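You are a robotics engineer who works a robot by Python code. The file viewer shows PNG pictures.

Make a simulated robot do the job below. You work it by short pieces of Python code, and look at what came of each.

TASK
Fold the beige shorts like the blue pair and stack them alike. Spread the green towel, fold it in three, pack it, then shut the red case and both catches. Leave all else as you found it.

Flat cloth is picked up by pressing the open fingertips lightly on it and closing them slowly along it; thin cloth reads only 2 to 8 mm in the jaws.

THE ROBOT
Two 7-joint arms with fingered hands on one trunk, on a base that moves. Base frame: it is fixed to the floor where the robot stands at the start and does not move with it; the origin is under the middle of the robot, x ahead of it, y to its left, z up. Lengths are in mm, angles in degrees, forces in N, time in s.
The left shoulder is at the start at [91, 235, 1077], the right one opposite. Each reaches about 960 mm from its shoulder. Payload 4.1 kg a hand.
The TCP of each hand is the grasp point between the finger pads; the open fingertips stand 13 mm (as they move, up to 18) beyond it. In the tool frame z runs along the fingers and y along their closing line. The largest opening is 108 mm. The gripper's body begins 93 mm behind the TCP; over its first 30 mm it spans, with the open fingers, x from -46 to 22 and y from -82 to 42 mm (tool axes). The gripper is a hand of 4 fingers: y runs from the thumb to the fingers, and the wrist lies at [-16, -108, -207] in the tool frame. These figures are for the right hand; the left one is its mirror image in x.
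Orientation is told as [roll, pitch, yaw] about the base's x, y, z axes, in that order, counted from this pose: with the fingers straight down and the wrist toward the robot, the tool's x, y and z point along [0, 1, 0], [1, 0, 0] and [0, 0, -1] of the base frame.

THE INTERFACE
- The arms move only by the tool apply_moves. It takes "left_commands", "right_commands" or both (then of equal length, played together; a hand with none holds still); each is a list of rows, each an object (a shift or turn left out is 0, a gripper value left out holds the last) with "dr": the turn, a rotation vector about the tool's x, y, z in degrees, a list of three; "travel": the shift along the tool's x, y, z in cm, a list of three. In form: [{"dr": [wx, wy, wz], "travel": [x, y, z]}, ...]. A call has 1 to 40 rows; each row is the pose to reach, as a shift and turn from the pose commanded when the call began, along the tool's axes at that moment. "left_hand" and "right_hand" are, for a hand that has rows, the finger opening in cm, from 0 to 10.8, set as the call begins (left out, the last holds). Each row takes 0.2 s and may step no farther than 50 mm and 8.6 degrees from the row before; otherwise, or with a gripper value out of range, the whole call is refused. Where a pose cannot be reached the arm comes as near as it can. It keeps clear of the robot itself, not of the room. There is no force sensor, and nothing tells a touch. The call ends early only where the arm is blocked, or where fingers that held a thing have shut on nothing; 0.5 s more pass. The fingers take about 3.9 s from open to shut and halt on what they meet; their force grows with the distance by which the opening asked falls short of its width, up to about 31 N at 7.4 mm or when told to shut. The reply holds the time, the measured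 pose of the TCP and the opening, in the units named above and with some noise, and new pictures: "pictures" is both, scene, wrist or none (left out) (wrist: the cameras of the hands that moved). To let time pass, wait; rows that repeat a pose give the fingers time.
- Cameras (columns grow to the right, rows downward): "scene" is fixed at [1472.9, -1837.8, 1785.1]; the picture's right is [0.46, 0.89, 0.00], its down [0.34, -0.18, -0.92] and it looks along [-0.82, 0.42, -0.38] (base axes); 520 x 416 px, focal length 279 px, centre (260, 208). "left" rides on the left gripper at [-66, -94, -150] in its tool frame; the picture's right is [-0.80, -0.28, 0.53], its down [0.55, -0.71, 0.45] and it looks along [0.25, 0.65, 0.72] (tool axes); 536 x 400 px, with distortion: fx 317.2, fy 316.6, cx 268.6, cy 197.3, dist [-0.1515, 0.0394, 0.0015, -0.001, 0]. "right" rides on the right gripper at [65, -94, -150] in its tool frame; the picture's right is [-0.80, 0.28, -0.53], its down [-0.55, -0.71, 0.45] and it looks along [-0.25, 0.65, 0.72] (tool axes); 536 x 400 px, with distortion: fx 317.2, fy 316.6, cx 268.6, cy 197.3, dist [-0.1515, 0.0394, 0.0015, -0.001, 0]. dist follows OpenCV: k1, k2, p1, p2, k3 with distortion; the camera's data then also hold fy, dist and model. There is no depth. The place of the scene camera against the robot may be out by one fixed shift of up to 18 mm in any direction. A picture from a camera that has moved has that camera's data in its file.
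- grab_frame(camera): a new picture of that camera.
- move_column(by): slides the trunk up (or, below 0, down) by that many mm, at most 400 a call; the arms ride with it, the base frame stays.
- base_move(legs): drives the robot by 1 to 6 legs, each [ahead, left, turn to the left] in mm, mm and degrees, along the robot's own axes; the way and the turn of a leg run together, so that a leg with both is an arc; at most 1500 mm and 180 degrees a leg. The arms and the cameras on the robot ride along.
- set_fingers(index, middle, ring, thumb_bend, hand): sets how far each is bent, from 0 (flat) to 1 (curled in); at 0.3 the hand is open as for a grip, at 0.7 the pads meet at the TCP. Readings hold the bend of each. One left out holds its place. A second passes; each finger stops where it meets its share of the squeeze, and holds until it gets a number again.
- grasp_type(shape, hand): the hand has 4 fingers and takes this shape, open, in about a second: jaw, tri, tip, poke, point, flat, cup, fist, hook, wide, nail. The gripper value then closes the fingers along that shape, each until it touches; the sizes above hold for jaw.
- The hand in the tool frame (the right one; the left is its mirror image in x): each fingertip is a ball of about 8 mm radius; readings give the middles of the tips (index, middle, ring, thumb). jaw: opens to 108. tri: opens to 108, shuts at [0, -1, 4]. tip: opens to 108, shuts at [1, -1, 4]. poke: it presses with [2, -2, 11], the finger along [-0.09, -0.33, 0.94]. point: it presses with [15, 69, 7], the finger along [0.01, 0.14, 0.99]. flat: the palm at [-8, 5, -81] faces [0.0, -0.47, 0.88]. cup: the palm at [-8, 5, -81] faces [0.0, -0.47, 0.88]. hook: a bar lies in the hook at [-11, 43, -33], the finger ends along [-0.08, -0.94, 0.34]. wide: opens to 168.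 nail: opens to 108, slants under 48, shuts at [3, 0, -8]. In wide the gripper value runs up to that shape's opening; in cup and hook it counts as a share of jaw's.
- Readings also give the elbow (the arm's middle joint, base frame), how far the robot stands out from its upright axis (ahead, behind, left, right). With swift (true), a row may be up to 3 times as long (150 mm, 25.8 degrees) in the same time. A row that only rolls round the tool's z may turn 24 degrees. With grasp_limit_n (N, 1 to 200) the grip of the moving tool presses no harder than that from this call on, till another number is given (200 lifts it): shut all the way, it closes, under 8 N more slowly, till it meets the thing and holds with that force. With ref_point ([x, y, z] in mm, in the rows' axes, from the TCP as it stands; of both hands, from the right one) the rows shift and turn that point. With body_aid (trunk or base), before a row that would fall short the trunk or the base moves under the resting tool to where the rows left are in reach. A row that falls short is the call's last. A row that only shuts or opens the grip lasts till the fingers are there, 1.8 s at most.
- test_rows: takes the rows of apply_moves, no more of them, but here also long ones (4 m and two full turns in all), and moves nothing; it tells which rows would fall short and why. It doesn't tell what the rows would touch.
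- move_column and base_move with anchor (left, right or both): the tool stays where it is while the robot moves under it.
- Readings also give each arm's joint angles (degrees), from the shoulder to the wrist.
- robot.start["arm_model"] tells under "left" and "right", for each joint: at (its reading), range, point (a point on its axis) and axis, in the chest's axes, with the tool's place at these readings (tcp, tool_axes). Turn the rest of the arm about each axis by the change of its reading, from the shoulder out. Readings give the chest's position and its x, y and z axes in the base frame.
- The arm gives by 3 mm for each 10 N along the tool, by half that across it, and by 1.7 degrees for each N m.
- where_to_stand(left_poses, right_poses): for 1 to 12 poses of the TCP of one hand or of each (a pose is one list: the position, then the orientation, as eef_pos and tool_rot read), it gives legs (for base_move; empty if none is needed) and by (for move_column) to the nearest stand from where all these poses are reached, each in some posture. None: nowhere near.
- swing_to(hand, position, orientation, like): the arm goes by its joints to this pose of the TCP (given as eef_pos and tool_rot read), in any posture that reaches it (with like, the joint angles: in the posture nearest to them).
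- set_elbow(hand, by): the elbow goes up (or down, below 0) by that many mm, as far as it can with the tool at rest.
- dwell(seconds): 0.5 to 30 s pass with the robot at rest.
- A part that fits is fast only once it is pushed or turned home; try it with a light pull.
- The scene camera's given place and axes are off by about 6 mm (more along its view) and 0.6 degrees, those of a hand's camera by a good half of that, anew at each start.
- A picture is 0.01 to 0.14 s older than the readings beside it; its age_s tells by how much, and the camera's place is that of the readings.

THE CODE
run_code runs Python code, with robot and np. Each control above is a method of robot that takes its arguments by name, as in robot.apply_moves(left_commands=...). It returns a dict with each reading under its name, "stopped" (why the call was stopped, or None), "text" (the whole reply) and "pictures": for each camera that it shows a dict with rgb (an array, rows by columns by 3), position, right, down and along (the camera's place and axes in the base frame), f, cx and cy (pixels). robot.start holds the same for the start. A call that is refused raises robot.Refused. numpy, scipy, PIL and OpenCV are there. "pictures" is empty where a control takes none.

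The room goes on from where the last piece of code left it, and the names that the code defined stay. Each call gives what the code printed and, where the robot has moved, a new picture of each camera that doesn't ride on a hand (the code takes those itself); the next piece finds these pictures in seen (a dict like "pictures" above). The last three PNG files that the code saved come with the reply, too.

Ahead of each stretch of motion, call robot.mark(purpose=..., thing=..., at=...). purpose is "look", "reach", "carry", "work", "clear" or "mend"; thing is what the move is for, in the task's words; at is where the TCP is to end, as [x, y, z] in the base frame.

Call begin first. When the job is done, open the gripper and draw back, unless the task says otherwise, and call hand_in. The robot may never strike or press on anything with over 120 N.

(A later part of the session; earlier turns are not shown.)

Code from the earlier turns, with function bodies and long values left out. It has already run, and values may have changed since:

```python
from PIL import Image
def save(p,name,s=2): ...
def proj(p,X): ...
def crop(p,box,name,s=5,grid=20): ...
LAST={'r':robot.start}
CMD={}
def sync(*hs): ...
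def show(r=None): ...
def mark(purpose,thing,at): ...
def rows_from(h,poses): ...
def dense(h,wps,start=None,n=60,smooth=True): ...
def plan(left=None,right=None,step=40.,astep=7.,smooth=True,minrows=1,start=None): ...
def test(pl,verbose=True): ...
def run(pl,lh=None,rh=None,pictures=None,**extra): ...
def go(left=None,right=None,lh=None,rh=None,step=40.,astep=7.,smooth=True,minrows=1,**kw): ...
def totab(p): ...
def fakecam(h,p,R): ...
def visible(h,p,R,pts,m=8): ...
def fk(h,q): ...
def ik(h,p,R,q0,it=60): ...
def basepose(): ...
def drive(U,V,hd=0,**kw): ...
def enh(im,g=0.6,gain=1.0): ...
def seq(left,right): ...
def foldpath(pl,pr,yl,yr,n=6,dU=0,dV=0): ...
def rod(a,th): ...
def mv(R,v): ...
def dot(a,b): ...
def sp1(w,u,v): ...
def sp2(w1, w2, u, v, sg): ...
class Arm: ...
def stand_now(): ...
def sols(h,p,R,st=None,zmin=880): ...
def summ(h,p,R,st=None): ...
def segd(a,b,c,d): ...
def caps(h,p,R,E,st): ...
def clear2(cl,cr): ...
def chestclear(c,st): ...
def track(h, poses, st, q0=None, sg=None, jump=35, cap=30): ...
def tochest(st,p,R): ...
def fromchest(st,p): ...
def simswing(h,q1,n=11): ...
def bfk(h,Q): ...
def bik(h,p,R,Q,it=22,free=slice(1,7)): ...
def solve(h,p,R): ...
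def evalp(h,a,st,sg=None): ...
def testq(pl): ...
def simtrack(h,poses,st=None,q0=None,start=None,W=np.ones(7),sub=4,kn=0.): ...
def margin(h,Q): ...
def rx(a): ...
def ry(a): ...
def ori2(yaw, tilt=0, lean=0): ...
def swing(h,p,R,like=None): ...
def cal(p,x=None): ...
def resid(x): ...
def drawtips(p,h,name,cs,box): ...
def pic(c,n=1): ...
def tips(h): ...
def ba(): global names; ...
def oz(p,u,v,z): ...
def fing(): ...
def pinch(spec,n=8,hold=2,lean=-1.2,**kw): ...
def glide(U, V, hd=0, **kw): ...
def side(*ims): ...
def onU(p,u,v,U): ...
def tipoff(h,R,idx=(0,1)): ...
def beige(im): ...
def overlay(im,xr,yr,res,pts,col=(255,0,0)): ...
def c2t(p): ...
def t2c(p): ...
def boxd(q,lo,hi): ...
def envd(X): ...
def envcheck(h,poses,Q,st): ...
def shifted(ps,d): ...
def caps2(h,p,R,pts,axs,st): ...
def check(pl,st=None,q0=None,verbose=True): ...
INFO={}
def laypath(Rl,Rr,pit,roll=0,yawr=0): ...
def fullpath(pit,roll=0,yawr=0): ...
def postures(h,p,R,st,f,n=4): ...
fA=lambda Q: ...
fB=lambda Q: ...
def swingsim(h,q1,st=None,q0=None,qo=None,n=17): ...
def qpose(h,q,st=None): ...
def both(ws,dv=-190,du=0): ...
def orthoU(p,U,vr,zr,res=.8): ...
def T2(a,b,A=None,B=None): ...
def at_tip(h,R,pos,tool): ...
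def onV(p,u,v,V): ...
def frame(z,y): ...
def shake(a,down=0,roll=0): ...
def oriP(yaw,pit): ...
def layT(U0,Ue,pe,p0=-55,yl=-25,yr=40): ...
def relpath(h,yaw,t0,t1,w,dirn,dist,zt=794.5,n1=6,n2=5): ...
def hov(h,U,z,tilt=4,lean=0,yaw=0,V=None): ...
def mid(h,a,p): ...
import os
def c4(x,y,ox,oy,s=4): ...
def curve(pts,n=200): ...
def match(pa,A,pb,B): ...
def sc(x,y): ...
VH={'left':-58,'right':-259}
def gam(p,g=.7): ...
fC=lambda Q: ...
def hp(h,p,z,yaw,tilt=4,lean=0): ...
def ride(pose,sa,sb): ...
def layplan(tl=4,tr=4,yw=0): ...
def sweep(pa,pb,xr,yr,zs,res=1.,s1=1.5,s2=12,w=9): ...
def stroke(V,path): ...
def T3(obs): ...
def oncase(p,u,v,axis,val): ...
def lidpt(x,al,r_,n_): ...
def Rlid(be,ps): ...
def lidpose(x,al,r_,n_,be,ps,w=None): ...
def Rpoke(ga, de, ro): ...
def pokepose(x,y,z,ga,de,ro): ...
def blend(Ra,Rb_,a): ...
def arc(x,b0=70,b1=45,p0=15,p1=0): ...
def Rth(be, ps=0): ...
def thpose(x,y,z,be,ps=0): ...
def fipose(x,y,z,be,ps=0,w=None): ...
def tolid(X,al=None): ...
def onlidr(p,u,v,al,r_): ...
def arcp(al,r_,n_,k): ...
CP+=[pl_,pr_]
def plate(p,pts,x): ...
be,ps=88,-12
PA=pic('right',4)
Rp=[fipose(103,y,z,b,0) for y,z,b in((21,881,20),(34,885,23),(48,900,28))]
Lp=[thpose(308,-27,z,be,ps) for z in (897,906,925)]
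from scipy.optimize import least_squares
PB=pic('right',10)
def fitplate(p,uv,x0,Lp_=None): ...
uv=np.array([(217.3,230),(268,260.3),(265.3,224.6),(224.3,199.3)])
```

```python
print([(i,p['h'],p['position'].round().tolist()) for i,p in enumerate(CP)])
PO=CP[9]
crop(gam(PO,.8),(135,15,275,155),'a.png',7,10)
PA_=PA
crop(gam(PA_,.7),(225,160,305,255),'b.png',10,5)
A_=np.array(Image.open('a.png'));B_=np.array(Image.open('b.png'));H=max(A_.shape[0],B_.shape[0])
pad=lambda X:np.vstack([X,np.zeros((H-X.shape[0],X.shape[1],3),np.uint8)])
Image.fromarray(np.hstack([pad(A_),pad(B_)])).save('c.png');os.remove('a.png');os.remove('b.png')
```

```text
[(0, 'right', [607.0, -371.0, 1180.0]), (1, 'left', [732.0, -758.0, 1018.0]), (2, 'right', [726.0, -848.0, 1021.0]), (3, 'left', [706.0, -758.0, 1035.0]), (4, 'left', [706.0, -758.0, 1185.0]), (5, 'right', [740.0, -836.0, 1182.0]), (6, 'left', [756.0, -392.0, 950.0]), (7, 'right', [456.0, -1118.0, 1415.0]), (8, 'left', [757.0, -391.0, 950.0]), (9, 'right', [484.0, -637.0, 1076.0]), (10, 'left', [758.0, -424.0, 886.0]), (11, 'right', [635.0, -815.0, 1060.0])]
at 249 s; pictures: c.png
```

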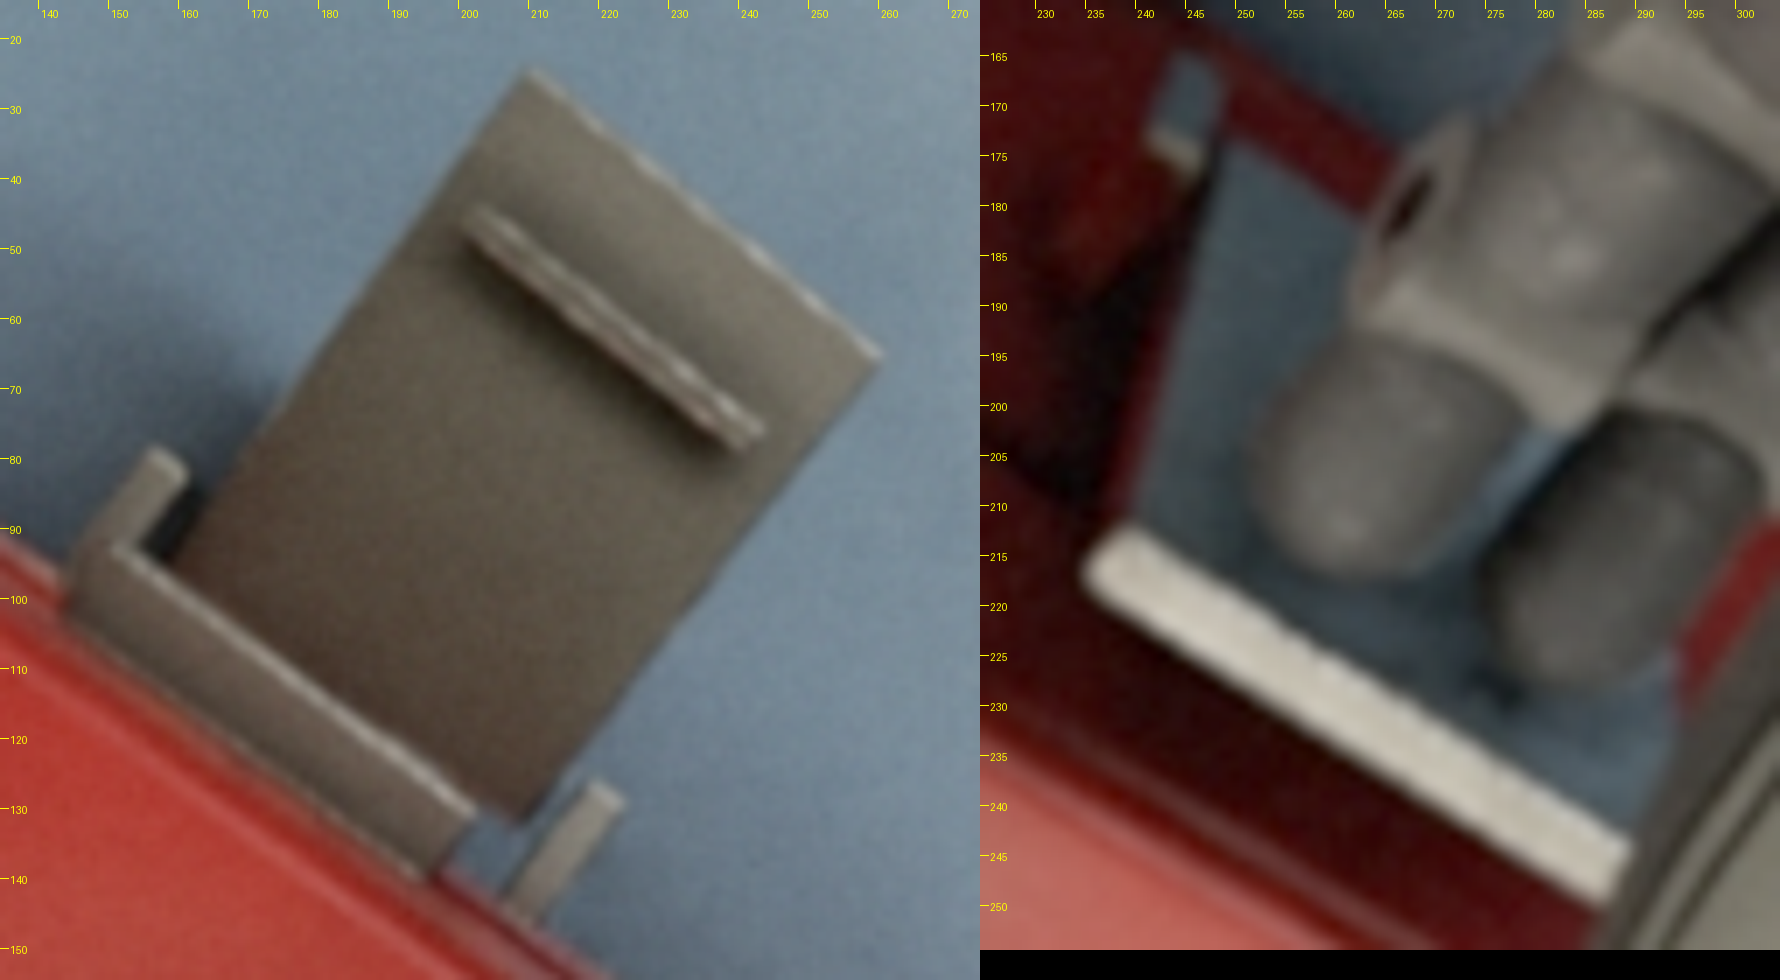

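```python
o1=oncase(PO,260.7,65.2,2,843.5);o0=oncase(PO,210.3,24.3,2,843.5)
for z in (831,833,835):
    i1=oncase(PO,209.5,133.3,2,z);print(z,o0,o1,i1,np.linalg.norm(o1-i1).round(1))
print('lugs',oncase(PO,221,127.5,2,839),oncase(PO,208,146,2,839),'keeper',oncase(PO,202,130.5,2,897),oncase(PO,196,140,2,897))
# stereo of the far catch, open, for the inner corner
print('far inner',T3([(CP[0],344,385),(CP[6],346.3,269.3)]),'far outer',T3([(CP[0],319.2,356.3),(CP[6],346.3,302.3),(CP[3],142.7,347.3)]))
for nm,p,top,bot in(('pressed',PA,(239,212.3),(249.3,172.6)),('released',PB,(217.3,230.7),(224.3,199.3))):
    for Lg in (60,62):
        b=oncase(p,*bot,2,831.5);t=oncase(p,*top,2,831.5+Lg);print(nm,Lg,b,t,'tilt',np.degrees((t[1]-b[1])/Lg).round(1))
```

```text
831 [ 81.6  68.9 843.5] [126.4  69.2 843.5] [127.2   7.9 831. ] 62.6
833 [ 81.6  68.9 843.5] [126.4  69.2 843.5] [127.1   7.8 833. ] 62.3
835 [ 81.6  68.9 843.5] [126.4  69.2 843.5] [127.    7.8 835. ] 62.0
lugs [131.1  16.2 839. ] [ 1.315e+02 -3.000e-01  8.390e+02] keeper [121.    5.9 897. ] [ 1.214e+02 -3.000e-01  8.970e+02]
far inner T [ 805.7 -617.9  835.7] case [441.2  15.8 835.7] err [0.2 0.2] far outer T [ 805.1 -561.6  844.1] case [442.   72.1 844.1] err [0.3 0.5 0.3]
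pressed 60 [ 81.    5.1 831.5] [ 81.1   7.  891.5] tilt 1.8
pressed 62 [ 81.    5.1 831.5] [ 80.6   8.3 893.5] tilt 3.0
released 60 [ 81.4   5.3 831.5] [ 81.3   9.  891.5] tilt 3.5
released 62 [ 81.4   5.3 831.5] [ 80.9  10.2 893.5] tilt 4.5
at 249 s; pictures: none, as the robot has not moved
```

```python
pl=plan(right=[fipose(106,32,922,36,0),fipose(112,-9,928,45,0)],step=30);check(pl)
mark('look','both catches',pl['right'][-1][0])
r=run(pl);show()
PE=pic('right',10);print(t2c(PE['position']).round(1))
save(gam(PE),'r.png')
uv=proj(PE,np.array([c2t([104,6,891])]))[0].round().astype(int);print(uv)
crop(gam(PE,.7),(uv[0]-65,uv[1]-55,uv[0]+65,uv[1]+55),'c.png',9,10)
```

```text
right n3 err 0 margin 2(j4 r2) qend [104, 49, -107, 142, 84, -67, -1] elb [400, -886, 1355] chest 132 lid 43(r0 fing) wall 141(r2 palm) table 204(r0 palm)
arms 69 cam-palm r2
left [ 671.7 -700.5  929.5] [-12.   -2.  -88.5] open 54.7 cmd [ 671.6 -699.9  929.6] q [101, 30, -107, 93, 120, -19, -2] elb [ 656. -298. 1308.]
right [ 478.1 -673.9  957.3] [-0.4 45.  91. ] open 59.5 cmd [ 477.8 -674.8  957.7] q [104, 48, -107, 142, 83, -66, 1] elb [ 399. -884. 1358.]
base [ 130. -388.] -19.9 chest z 1207.2 t 250.7 stopped None
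[  46.9    6.9 1129.4]
[268 180]
at 251 s; pictures: scene, r.png, c.png
```

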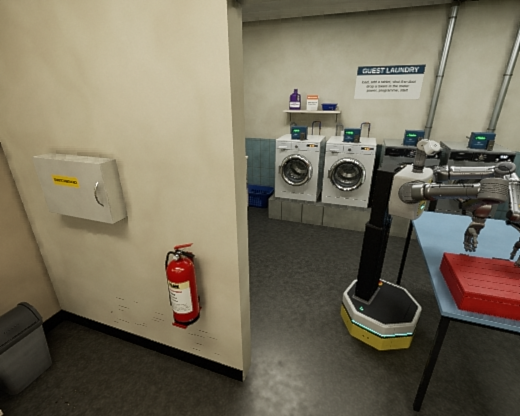

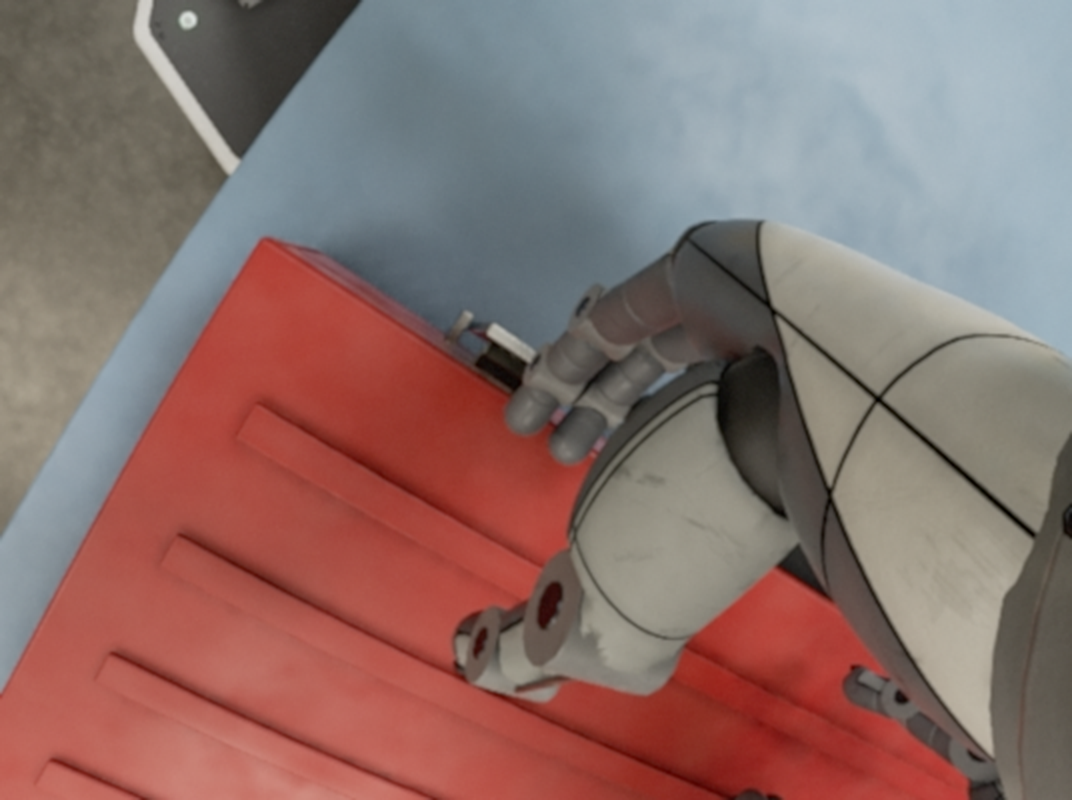

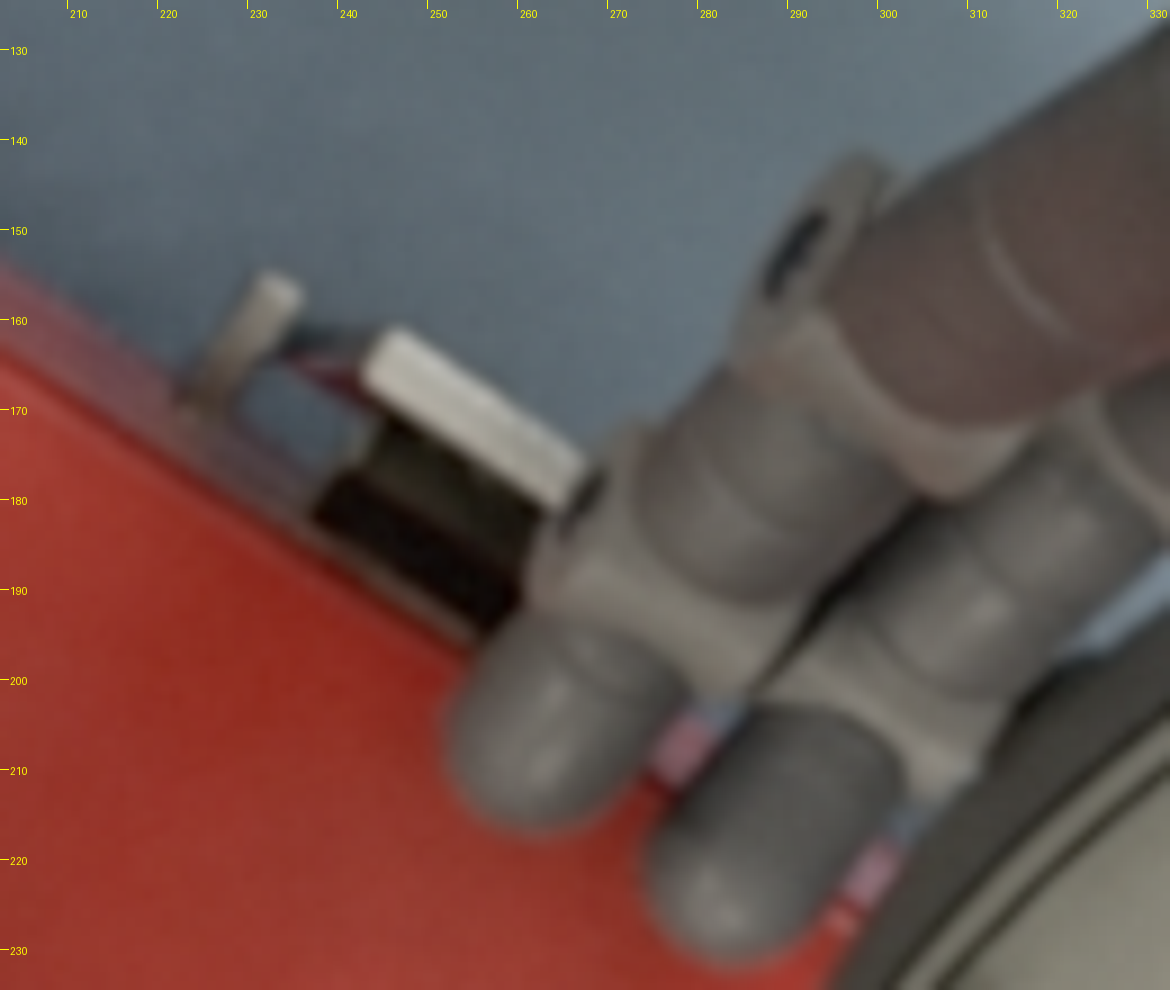

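```python
print('top outer',oncase(PE,247,160.3,2,890.5),'top inner',oncase(PE,242.5,166.3,2,890.5))
print('bottom outer',oncase(PE,236,160,2,828.5),'bottom inner',oncase(PE,233,165,2,828.5))
print('lug outer',oncase(PE,233.5,155,2,840),'lug at wall',oncase(PE,223,170,2,840))
print('nose root',oncase(PE,244.5,170.5,2,878),'nose tip',oncase(PE,241,177,2,878),'keeper root',oncase(PE,237,182.3,2,871))
print('stereo top outer',T3([(PE,247,160.3),(PB,217.3,230.3)]),'\nstereo bottom outer',T3([(PE,236,160),(PB,224.3,199.3)]),'\nlug',T3([(PE,233.5,155.5),(PB,219.5,200.5)]))
crop(gam(PE,.5),(215,145,275,205),'c.png',16,5)
```

```text
top outer [ 81.6   9.3 890.5] top inner [ 81.4   3.6 890.5]
bottom outer [ 81.9   4.1 828.5] bottom inner [ 82.2  -1.4 828.5]
lug outer [ 76.1   6.7 840. ] lug at wall [ 76. -10. 840.]
nose root [ 86.5   1.6 878. ] nose tip [ 87.2  -4.3 878. ] keeper root [ 88.1 -10.1 871. ]
stereo top outer T [ 446.1 -633.3  891.4] case [ 81.3   9.2 891.4] err [0.2 0.2] 
stereo bottom outer T [ 446.7 -638.4  829. ] case [ 81.8   4.1 829. ] err [0. 0.] 
lug T [ 441.4 -636.3  841.4] case [ 76.6   6.4 841.4] err [0.4 0.4]
at 251 s; pictures: c.png
```

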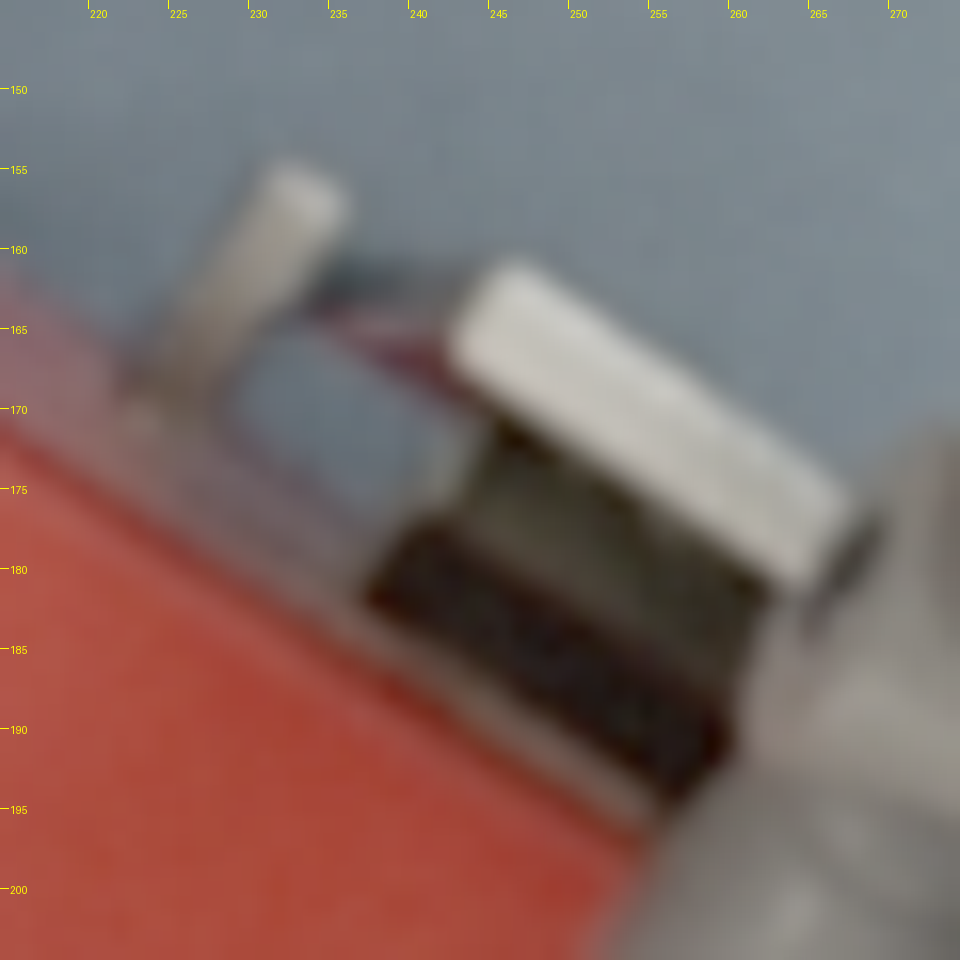

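```python
crop(gam(PB,.6),(445,340,515,400),'a.png',14,5)
from PIL import ImageDraw
im=Image.open('a.png');dr=ImageDraw.Draw(im)
for wy in (0,):
    for tilt,col in((0,'lime'),(4.7,'cyan')):
        t=np.radians(tilt);P_=np.array([c2t([442,wy+14.1+l*np.sin(t)-dy,829+l]) for l,dy in((0,0),(62,0),(62,5.5),(0,5.5),(0,0))])
        uv=proj(PB,P_);dr.line([((u-445+.5)*14,(v-340+.5)*14) for u,v in uv],fill=col)
    uv=proj(PB,np.array([c2t([436,wy,841]),c2t([436,wy+16.5,841]),c2t([436,wy+16.5,825])]));dr.line([((u-445+.5)*14,(v-340+.5)*14) for u,v in uv],fill='yellow')
    uv=proj(PB,np.array([c2t([380,wy,864.5]),c2t([500,wy,864.5])]));dr.line([((u-445+.5)*14,(v-340+.5)*14) for u,v in uv],fill='yellow')
im.save('b.png')
```

```text
at 251 s; pictures: a.png, b.png
```

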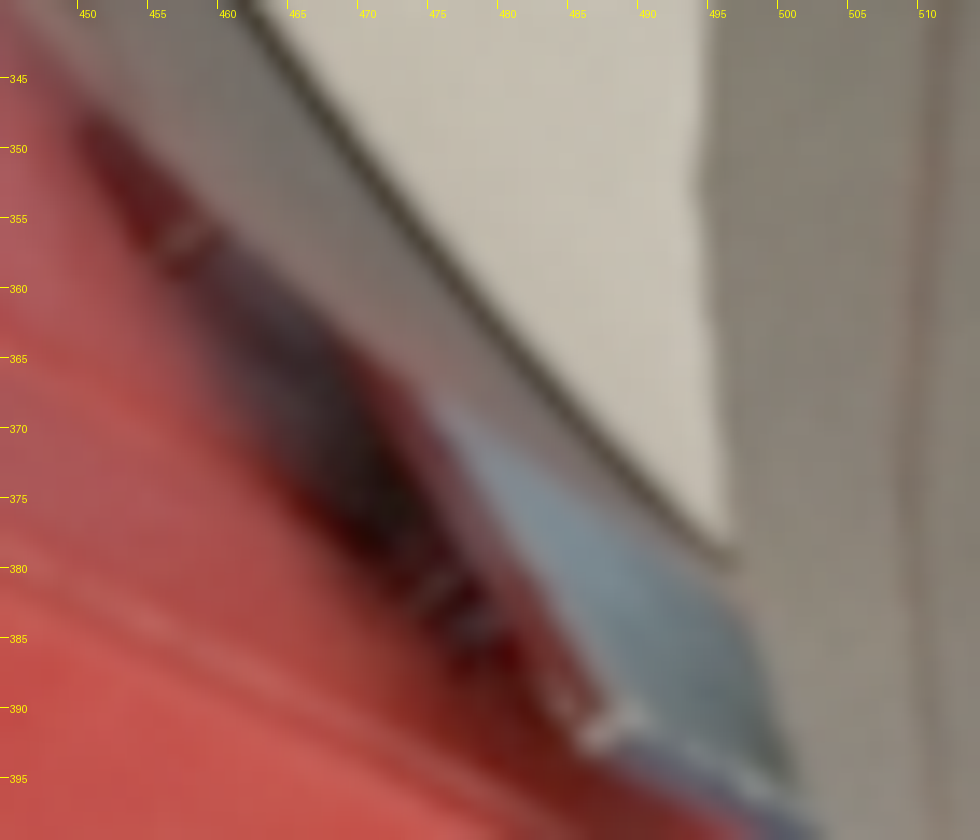

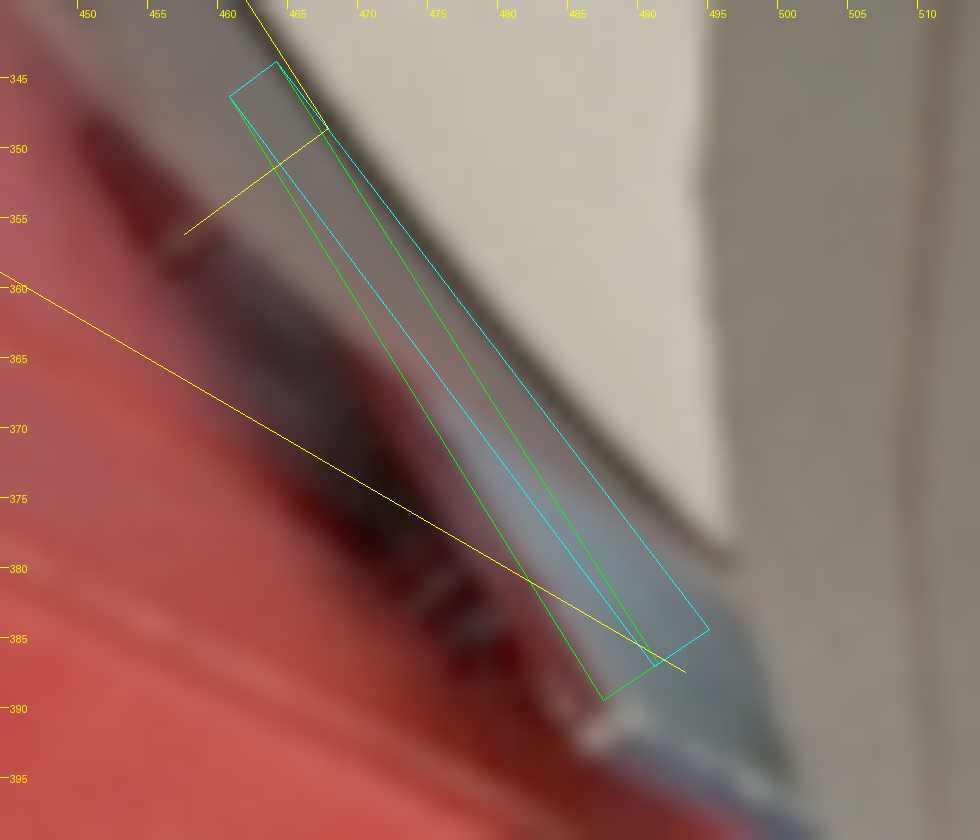

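```python
Wr=[fipose(106,28,922,33,0),fipose(104,38,898,24,0),fipose(103,30,884,19,0),fipose(103,22,882,17,0)]
Wl=[thpose(290,-40,928,be,ps),thpose(255,-62,922,be,ps),thpose(245,-68,910,be,ps),thpose(245,-68,901,be,ps)]
pl=plan(Wl,Wr,step=22);q=check(pl);print(testq(pl)[:100])
Rp=[fipose(103,y,882,16,0) for y in (20,18,14,10,6.5,4)]
Lp=[thpose(245,y,z,be,ps) for y,z in((-68,894),(-68,889),(-66.5,888),(-65,888),(-65,888),(-65,888))]
check({'left':Lp,'right':Rp},q0=q)
```

```text
left n6 err 0 margin 30(j3 r5) qend [108, 19, -117, 94, 120, -6, 9] elb [624, -372, 1327] chest 273 lid -0(r5 fing) wall 117(r5 palm) table 182(r5 palm)
right n6 err 0 margin 2(j4 r0) qend [107, 18, -113, 132, 88, -82, 19] elb [503, -710, 1320] chest 116 lid 7(r5 fing) wall 109(r5 palm) table 143(r5 palm)
arms 67 fore-fore r5
every row is in reach
left n6 err 0 margin 28(j3 r5) qend [107, 18, -119, 94, 120, -4, 9] elb [624, -375, 1321] chest 273 lid -13(r2 fing) wall 104(r3 palm) table 169(r2 palm)
right n6 err 0 margin 11(j4 r5) qend [107, 19, -115, 133, 87, -83, 19] elb [500, -720, 1322] chest 114 lid -2(r5 fing) wall 96(r5 palm) table 141(r0 palm)
arms 67 fore-fore r0
at 251 s; pictures: scene
```

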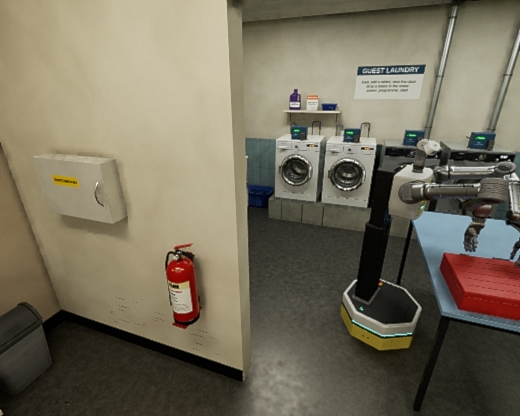

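```python
ps=-15
Wl=[thpose(290,-40,928,be,-13),thpose(255,-62,922,be,ps),thpose(245,-68,910,be,ps),thpose(245,-68,902,be,ps)]
pl=plan(Wl,Wr,step=22)
Lp=[thpose(245,y,z,be,ps) for y,z in((-68,895),(-68,890),(-66.5,889),(-65,889),(-65,889),(-65,889))]
pl['left']+=Lp;pl['right']+=Rp
mark('work','both catches',Rp[-1][0])
r=robot.apply_moves(left_commands=rows_from('left',pl['left']),right_commands=rows_from('right',pl['right']));LAST['r']=r
for h in pl: CMD[h]=pl[h][-1]
show();fing()
print([t2c(t).round(1).tolist() for h in VH for t in tips(h)])
PA=pic('right',5);crop(gam(PA,.7),(190,130,320,280),'c.png',7,5);save(gam(PA),'r.png')
```

```text
left [ 610.6 -741.1  910.4] [-14.1  -1.8 -88.3] open 56.1 cmd [ 609.7 -739.4  893.8] q [104, 21, -112, 92, 120, -11, 6] elb [ 633. -358. 1313.]
right [ 467.7 -635.4  920.3] [-0.8 73.2 90.7] open 60.7 cmd [ 468.  -644.6  919.6] q [107, 18, -115, 133, 87, -82, 19] elb [ 498. -716. 1323.]
base [ 130. -388.] -19.8 chest z 1207.9 t 253.6 stopped None
left [0.49, 0.49, 0.48, 0.5] [[-9.4, 34.8, 4.0], [9.0, 35.6, 4.0], [27.1, 38.2, 0.6], [2.8, -35.0, 2.9]] z [909.9 905.4 904.4 905.8]
right [0.48, 0.48, 0.48, 0.48] [[8.6, 36.9, 4.1], [-10.3, 38.7, 2.8], [-28.4, 37.7, -0.7], [-4.2, -37.9, 3.3]] z [883.8 882.5 884.5 955.6]
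[[233.2, -137.5, 909.9], [251.1, -138.3, 905.4], [269.5, -140.9, 904.4], [245.0, -67.7, 905.8], [94.5, 13.3, 883.8], [113.4, 15.1, 882.5], [131.4, 18.2, 884.5], [107.0, -7.5, 955.6]]
at 254 s; pictures: scene, c.png, r.png
```

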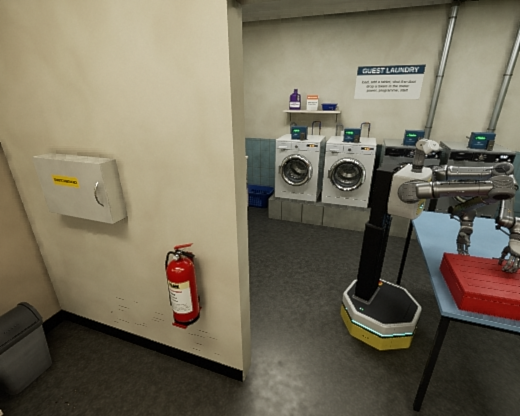

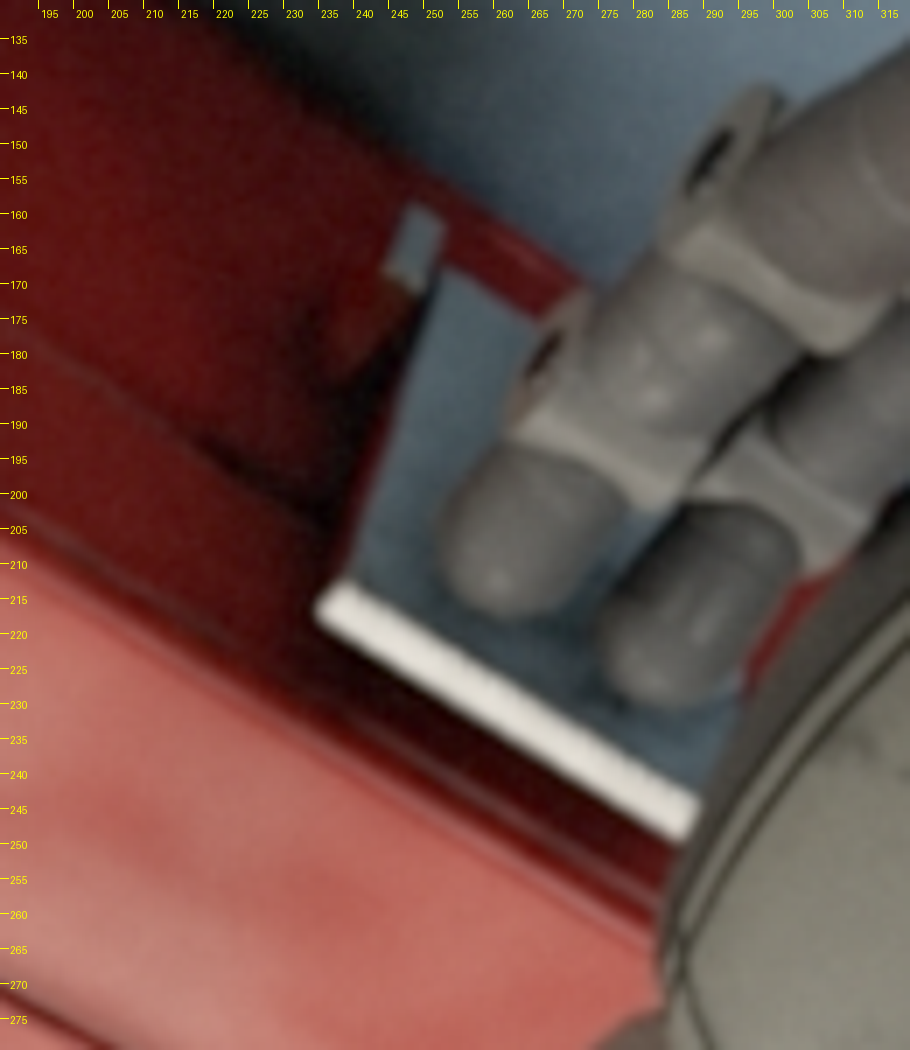

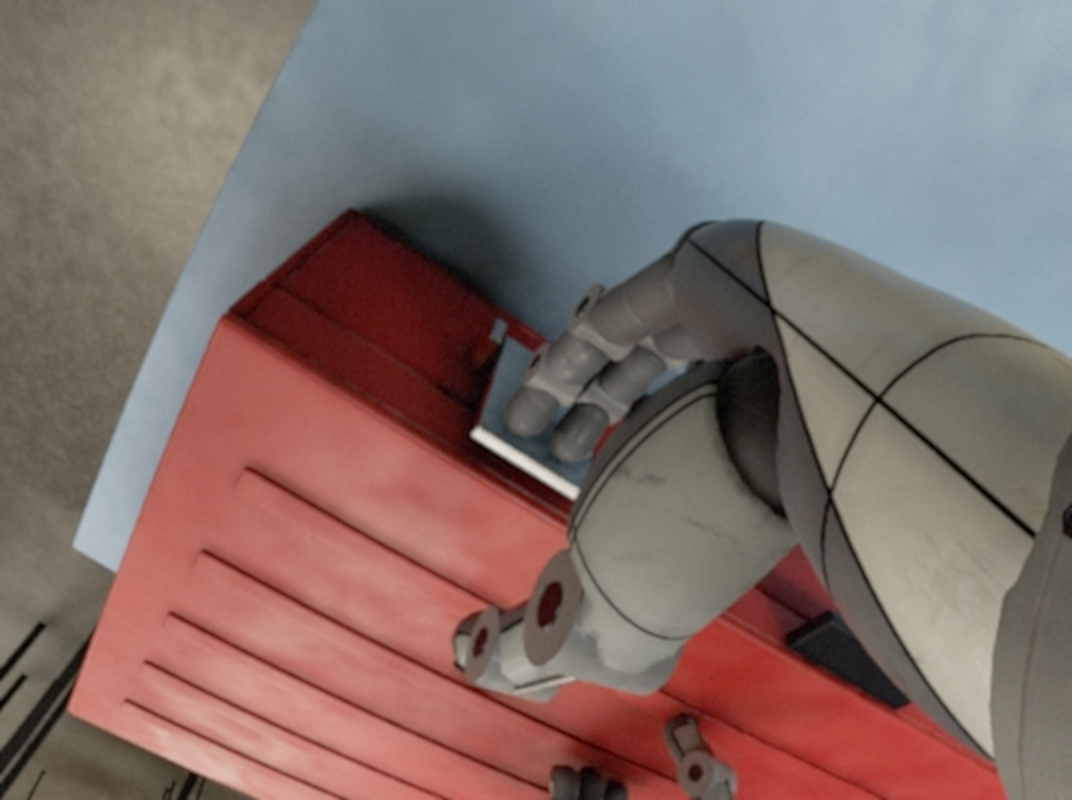

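```python
def tiltof(p,top,bot):
    b=oncase(p,*bot,2,829);t=oncase(p,*top,2,891.4);return b,t,np.degrees((t[1]-b[1])/62.4).round(1)
print('now',tiltof(PA,(238.8,212),(252.8,166.8)))
print('earlier pressed',tiltof(PA_,(239,212.3),(249.3,172.6)),'released',tiltof(PB,(217.3,230.3),(224.3,199.3)))
print('lug',oncase(PA,247,168.5,2,841.4))
```

```text
now (array([ 81.1,   3.8, 829. ]), array([ 81. ,   4.1, 891.4]), np.float64(0.3))
earlier pressed (array([ 81.4,   3.8, 829. ]), array([ 81.1,   6.9, 891.4]), np.float64(2.8)) released (array([ 81.8,   4.1, 829. ]), array([ 81.2,   9.2, 891.4]), np.float64(4.7))
lug [ 76.1   6.3 841.4]
at 254 s; pictures: none, as the robot has not moved
```

```python
Rp=[fipose(103,y,z,b,0) for y,z,b in((14,882,17),(28,885,20),(42,896,25),(52,912,29))]
Lp=[thpose(x,y,z,be,ps) for x,y,z in((245,-67,894),(245,-67,906),(252,-60,928),(268,-45,955))]
mark('clear','both catches',Rp[-1][0])
r=run({'left':Lp,'right':Rp});show()
PF=pic('right',10);save(gam(PF),'r.png')
uv=proj(PF,np.array([c2t([104,4,865]),c2t([464,10,870])])).round().astype(int);print(uv)
crop(gam(PF,.7),(uv[0][0]-40,uv[0][1]-45,uv[0][0]+40,uv[0][1]+45),'c.png',11,5)
crop(gam(PF,.6),(440,335,520,400),'a.png',12,5)
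```

```text
left [ 632.2 -719.1  960.1] [-14.9  -2.2 -88.4] open 56.1 cmd [ 632.2 -718.8  959.8] q [105, 29, -106, 96, 121, -18, 3] elb [ 646. -311. 1333.]
right [ 468.2 -603.3  947.7] [-0.1 61.1 91. ] open 59.7 cmd [ 467.1 -604.9  947.2] q [108, 25, -106, 136, 89, -77, 17] elb [ 482. -748. 1350.]
base [ 130. -388.] -19.9 chest z 1208.7 t 254.9 stopped None
[[239 229]
 [480 372]]
at 255 s; pictures: scene, r.png, c.png, a.png
```

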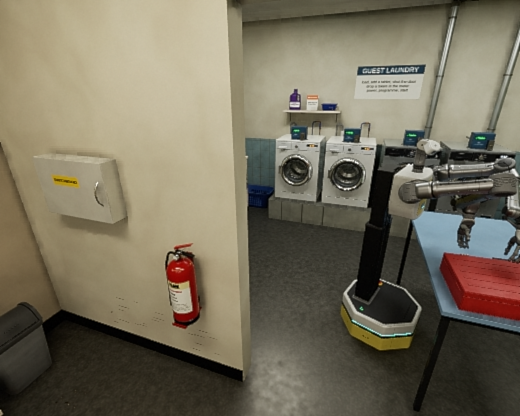

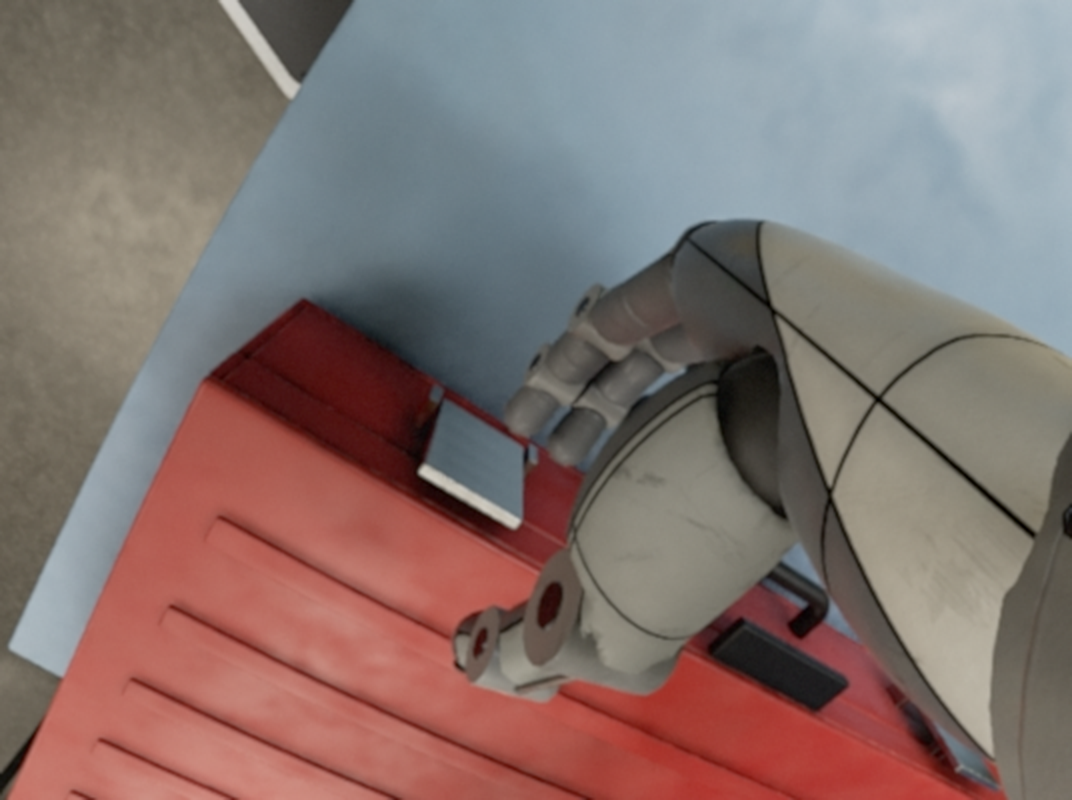

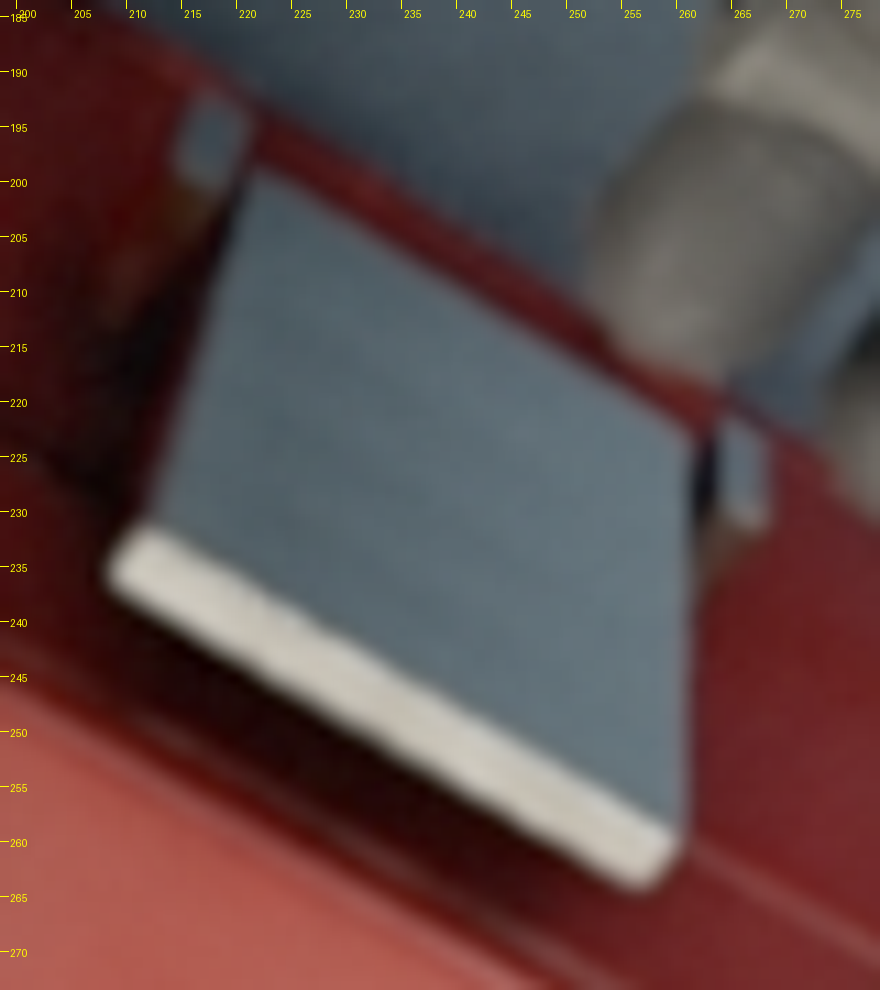

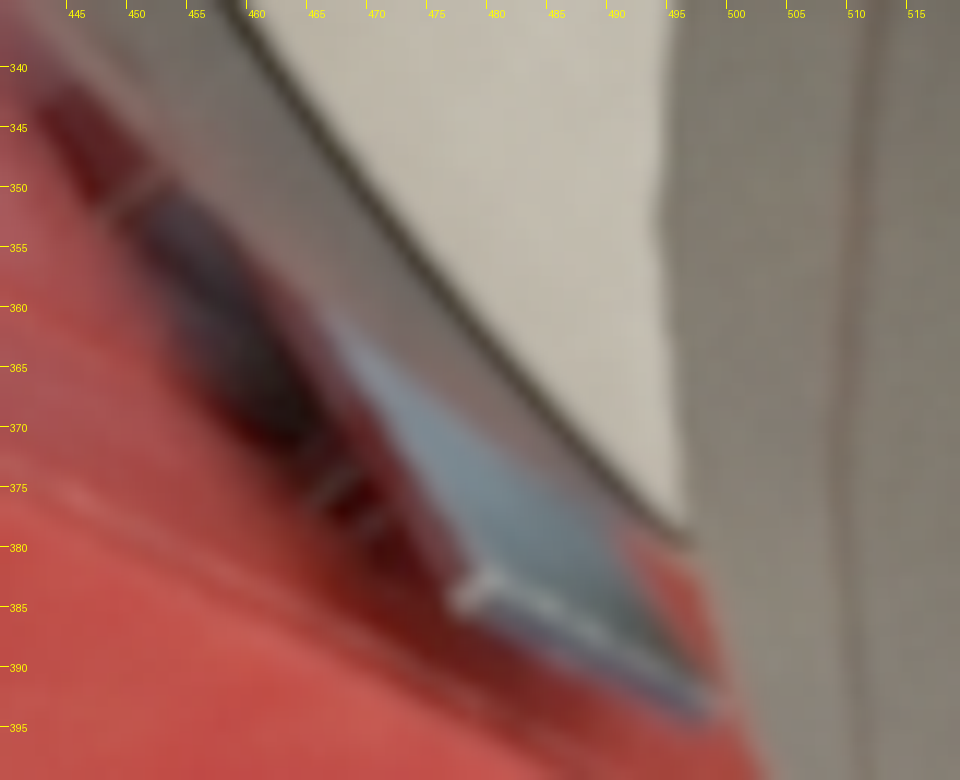

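```python
print('near',tiltof(PF,(211.8,231),(221.8,198.4)),tiltof(PF,(260.6,259.6),(261.5,223.5)))
for nm,p,pts,lug in(('now',PF,[(466,360.5),(473,371.3),(480.3,382)],(448,352.3)),('before',PB,[(474.3,367.5),(488.8,390)],(456,358.3))):
    Q=np.array([oncase(p,u,v,0,442) for u,v in pts]);print(nm,Q.tolist(),'tilt',np.degrees(np.polyfit(Q[:,2],Q[:,1],1)[0]).round(1),'lug root',oncase(p,*lug,0,436))
print('top inner',oncase(PF,477.2,384.8,0,442),'keeper',oncase(PF,465.3,376.5,0,447),oncase(PF,469,373.5,0,447),'nose',oncase(PF,468.5,379.5,0,447),oncase(PF,471.5,377,0,447))
print('case corner',c2t(oncase(PF,102.5,190,2,893)).round(),c2t(oncase(PF,152,149.5,2,780)).round())
```

```text
near (array([ 81.8,   3.6, 829. ]), array([ 81.1,   3.7, 891.4]), np.float64(0.1)) (array([128.,   4., 829.]), array([126.8,   4.5, 891.4]), np.float64(0.5))
now [[442.0, 9.0, 861.0], [442.0, 9.2, 877.2], [442.0, 9.7, 892.3]] tilt 1.3 lug root [436.   -3.9 841.1]
before [[442.0, 9.0, 861.7], [442.0, 9.5, 892.1]] tilt 0.9 lug root [436.   -3.3 841.9]
top inner [442.    4.7 892.9] keeper [447.   -4.1 874. ] [447.    1.9 873.7] nose [447.   -2.6 879.3] [447.    2.3 878.9]
case corner [ 362. -659.  893.] [ 363. -659.  780.]
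at 255 s; pictures: none, as the robot has not moved
```

```python
pL,RL=CMD['left'];pR,RR=CMD['right']
pl=plan([(pL+[20,50,70],RL),(pL+[30,130,140],RL)],[(pR+[-5,10,70],RR),(pR+[-10,15,150],RR)],step=24)
check(pl);tq=testq(pl);print(tq[:150])
if tq.startswith('every') and INFO['arms']>30:
    mark('clear','red case',pl['right'][-1][0])
    r=run(pl,lh=10,rh=10);show()
pl_=pic('left',3);pr_=pic('right',3);ps_=pic('scene',3)
save(gam(pl_),'l.png');save(gam(pr_),'r.png');crop(ps_,(380,130,520,340),'s.png',5)
```

```text
left n9 err 0 margin 34(j5 r8) qend [108, 53, -96, 108, 130, -35, -4] elb [641, -156, 1390] chest 292 lid 71(r0 fing) wall 173(r0 palm) table 252(r0 palm)
right n9 err 0 margin 6(j4 r4) qend [123, 35, -90, 137, 114, -82, 7] elb [423, -758, 1459] chest 99 lid 61(r0 fing) wall 166(r0 palm) table 207(r0 palm)
arms 89 fore-palm r0
every row is in reach
left [ 661.7 -588.5 1099.7] [-14.9  -2.1 -88.4] open 101.2 cmd [ 662.2 -588.8 1099.8] q [110, 54, -97, 109, 130, -34, -4] elb [ 637. -155. 1397.]
right [ 457.7 -588.2 1096.7] [-0.1 61.1 91. ] open 102.2 cmd [ 457.1 -589.9 1097.2] q [123, 34, -90, 137, 114, -83, 8] elb [ 423. -756. 1458.]
base [ 130. -388.] -19.8 chest z 1207.6 t 257.8 stopped None
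at 258 s; pictures: scene, l.png, r.png, s.png
```

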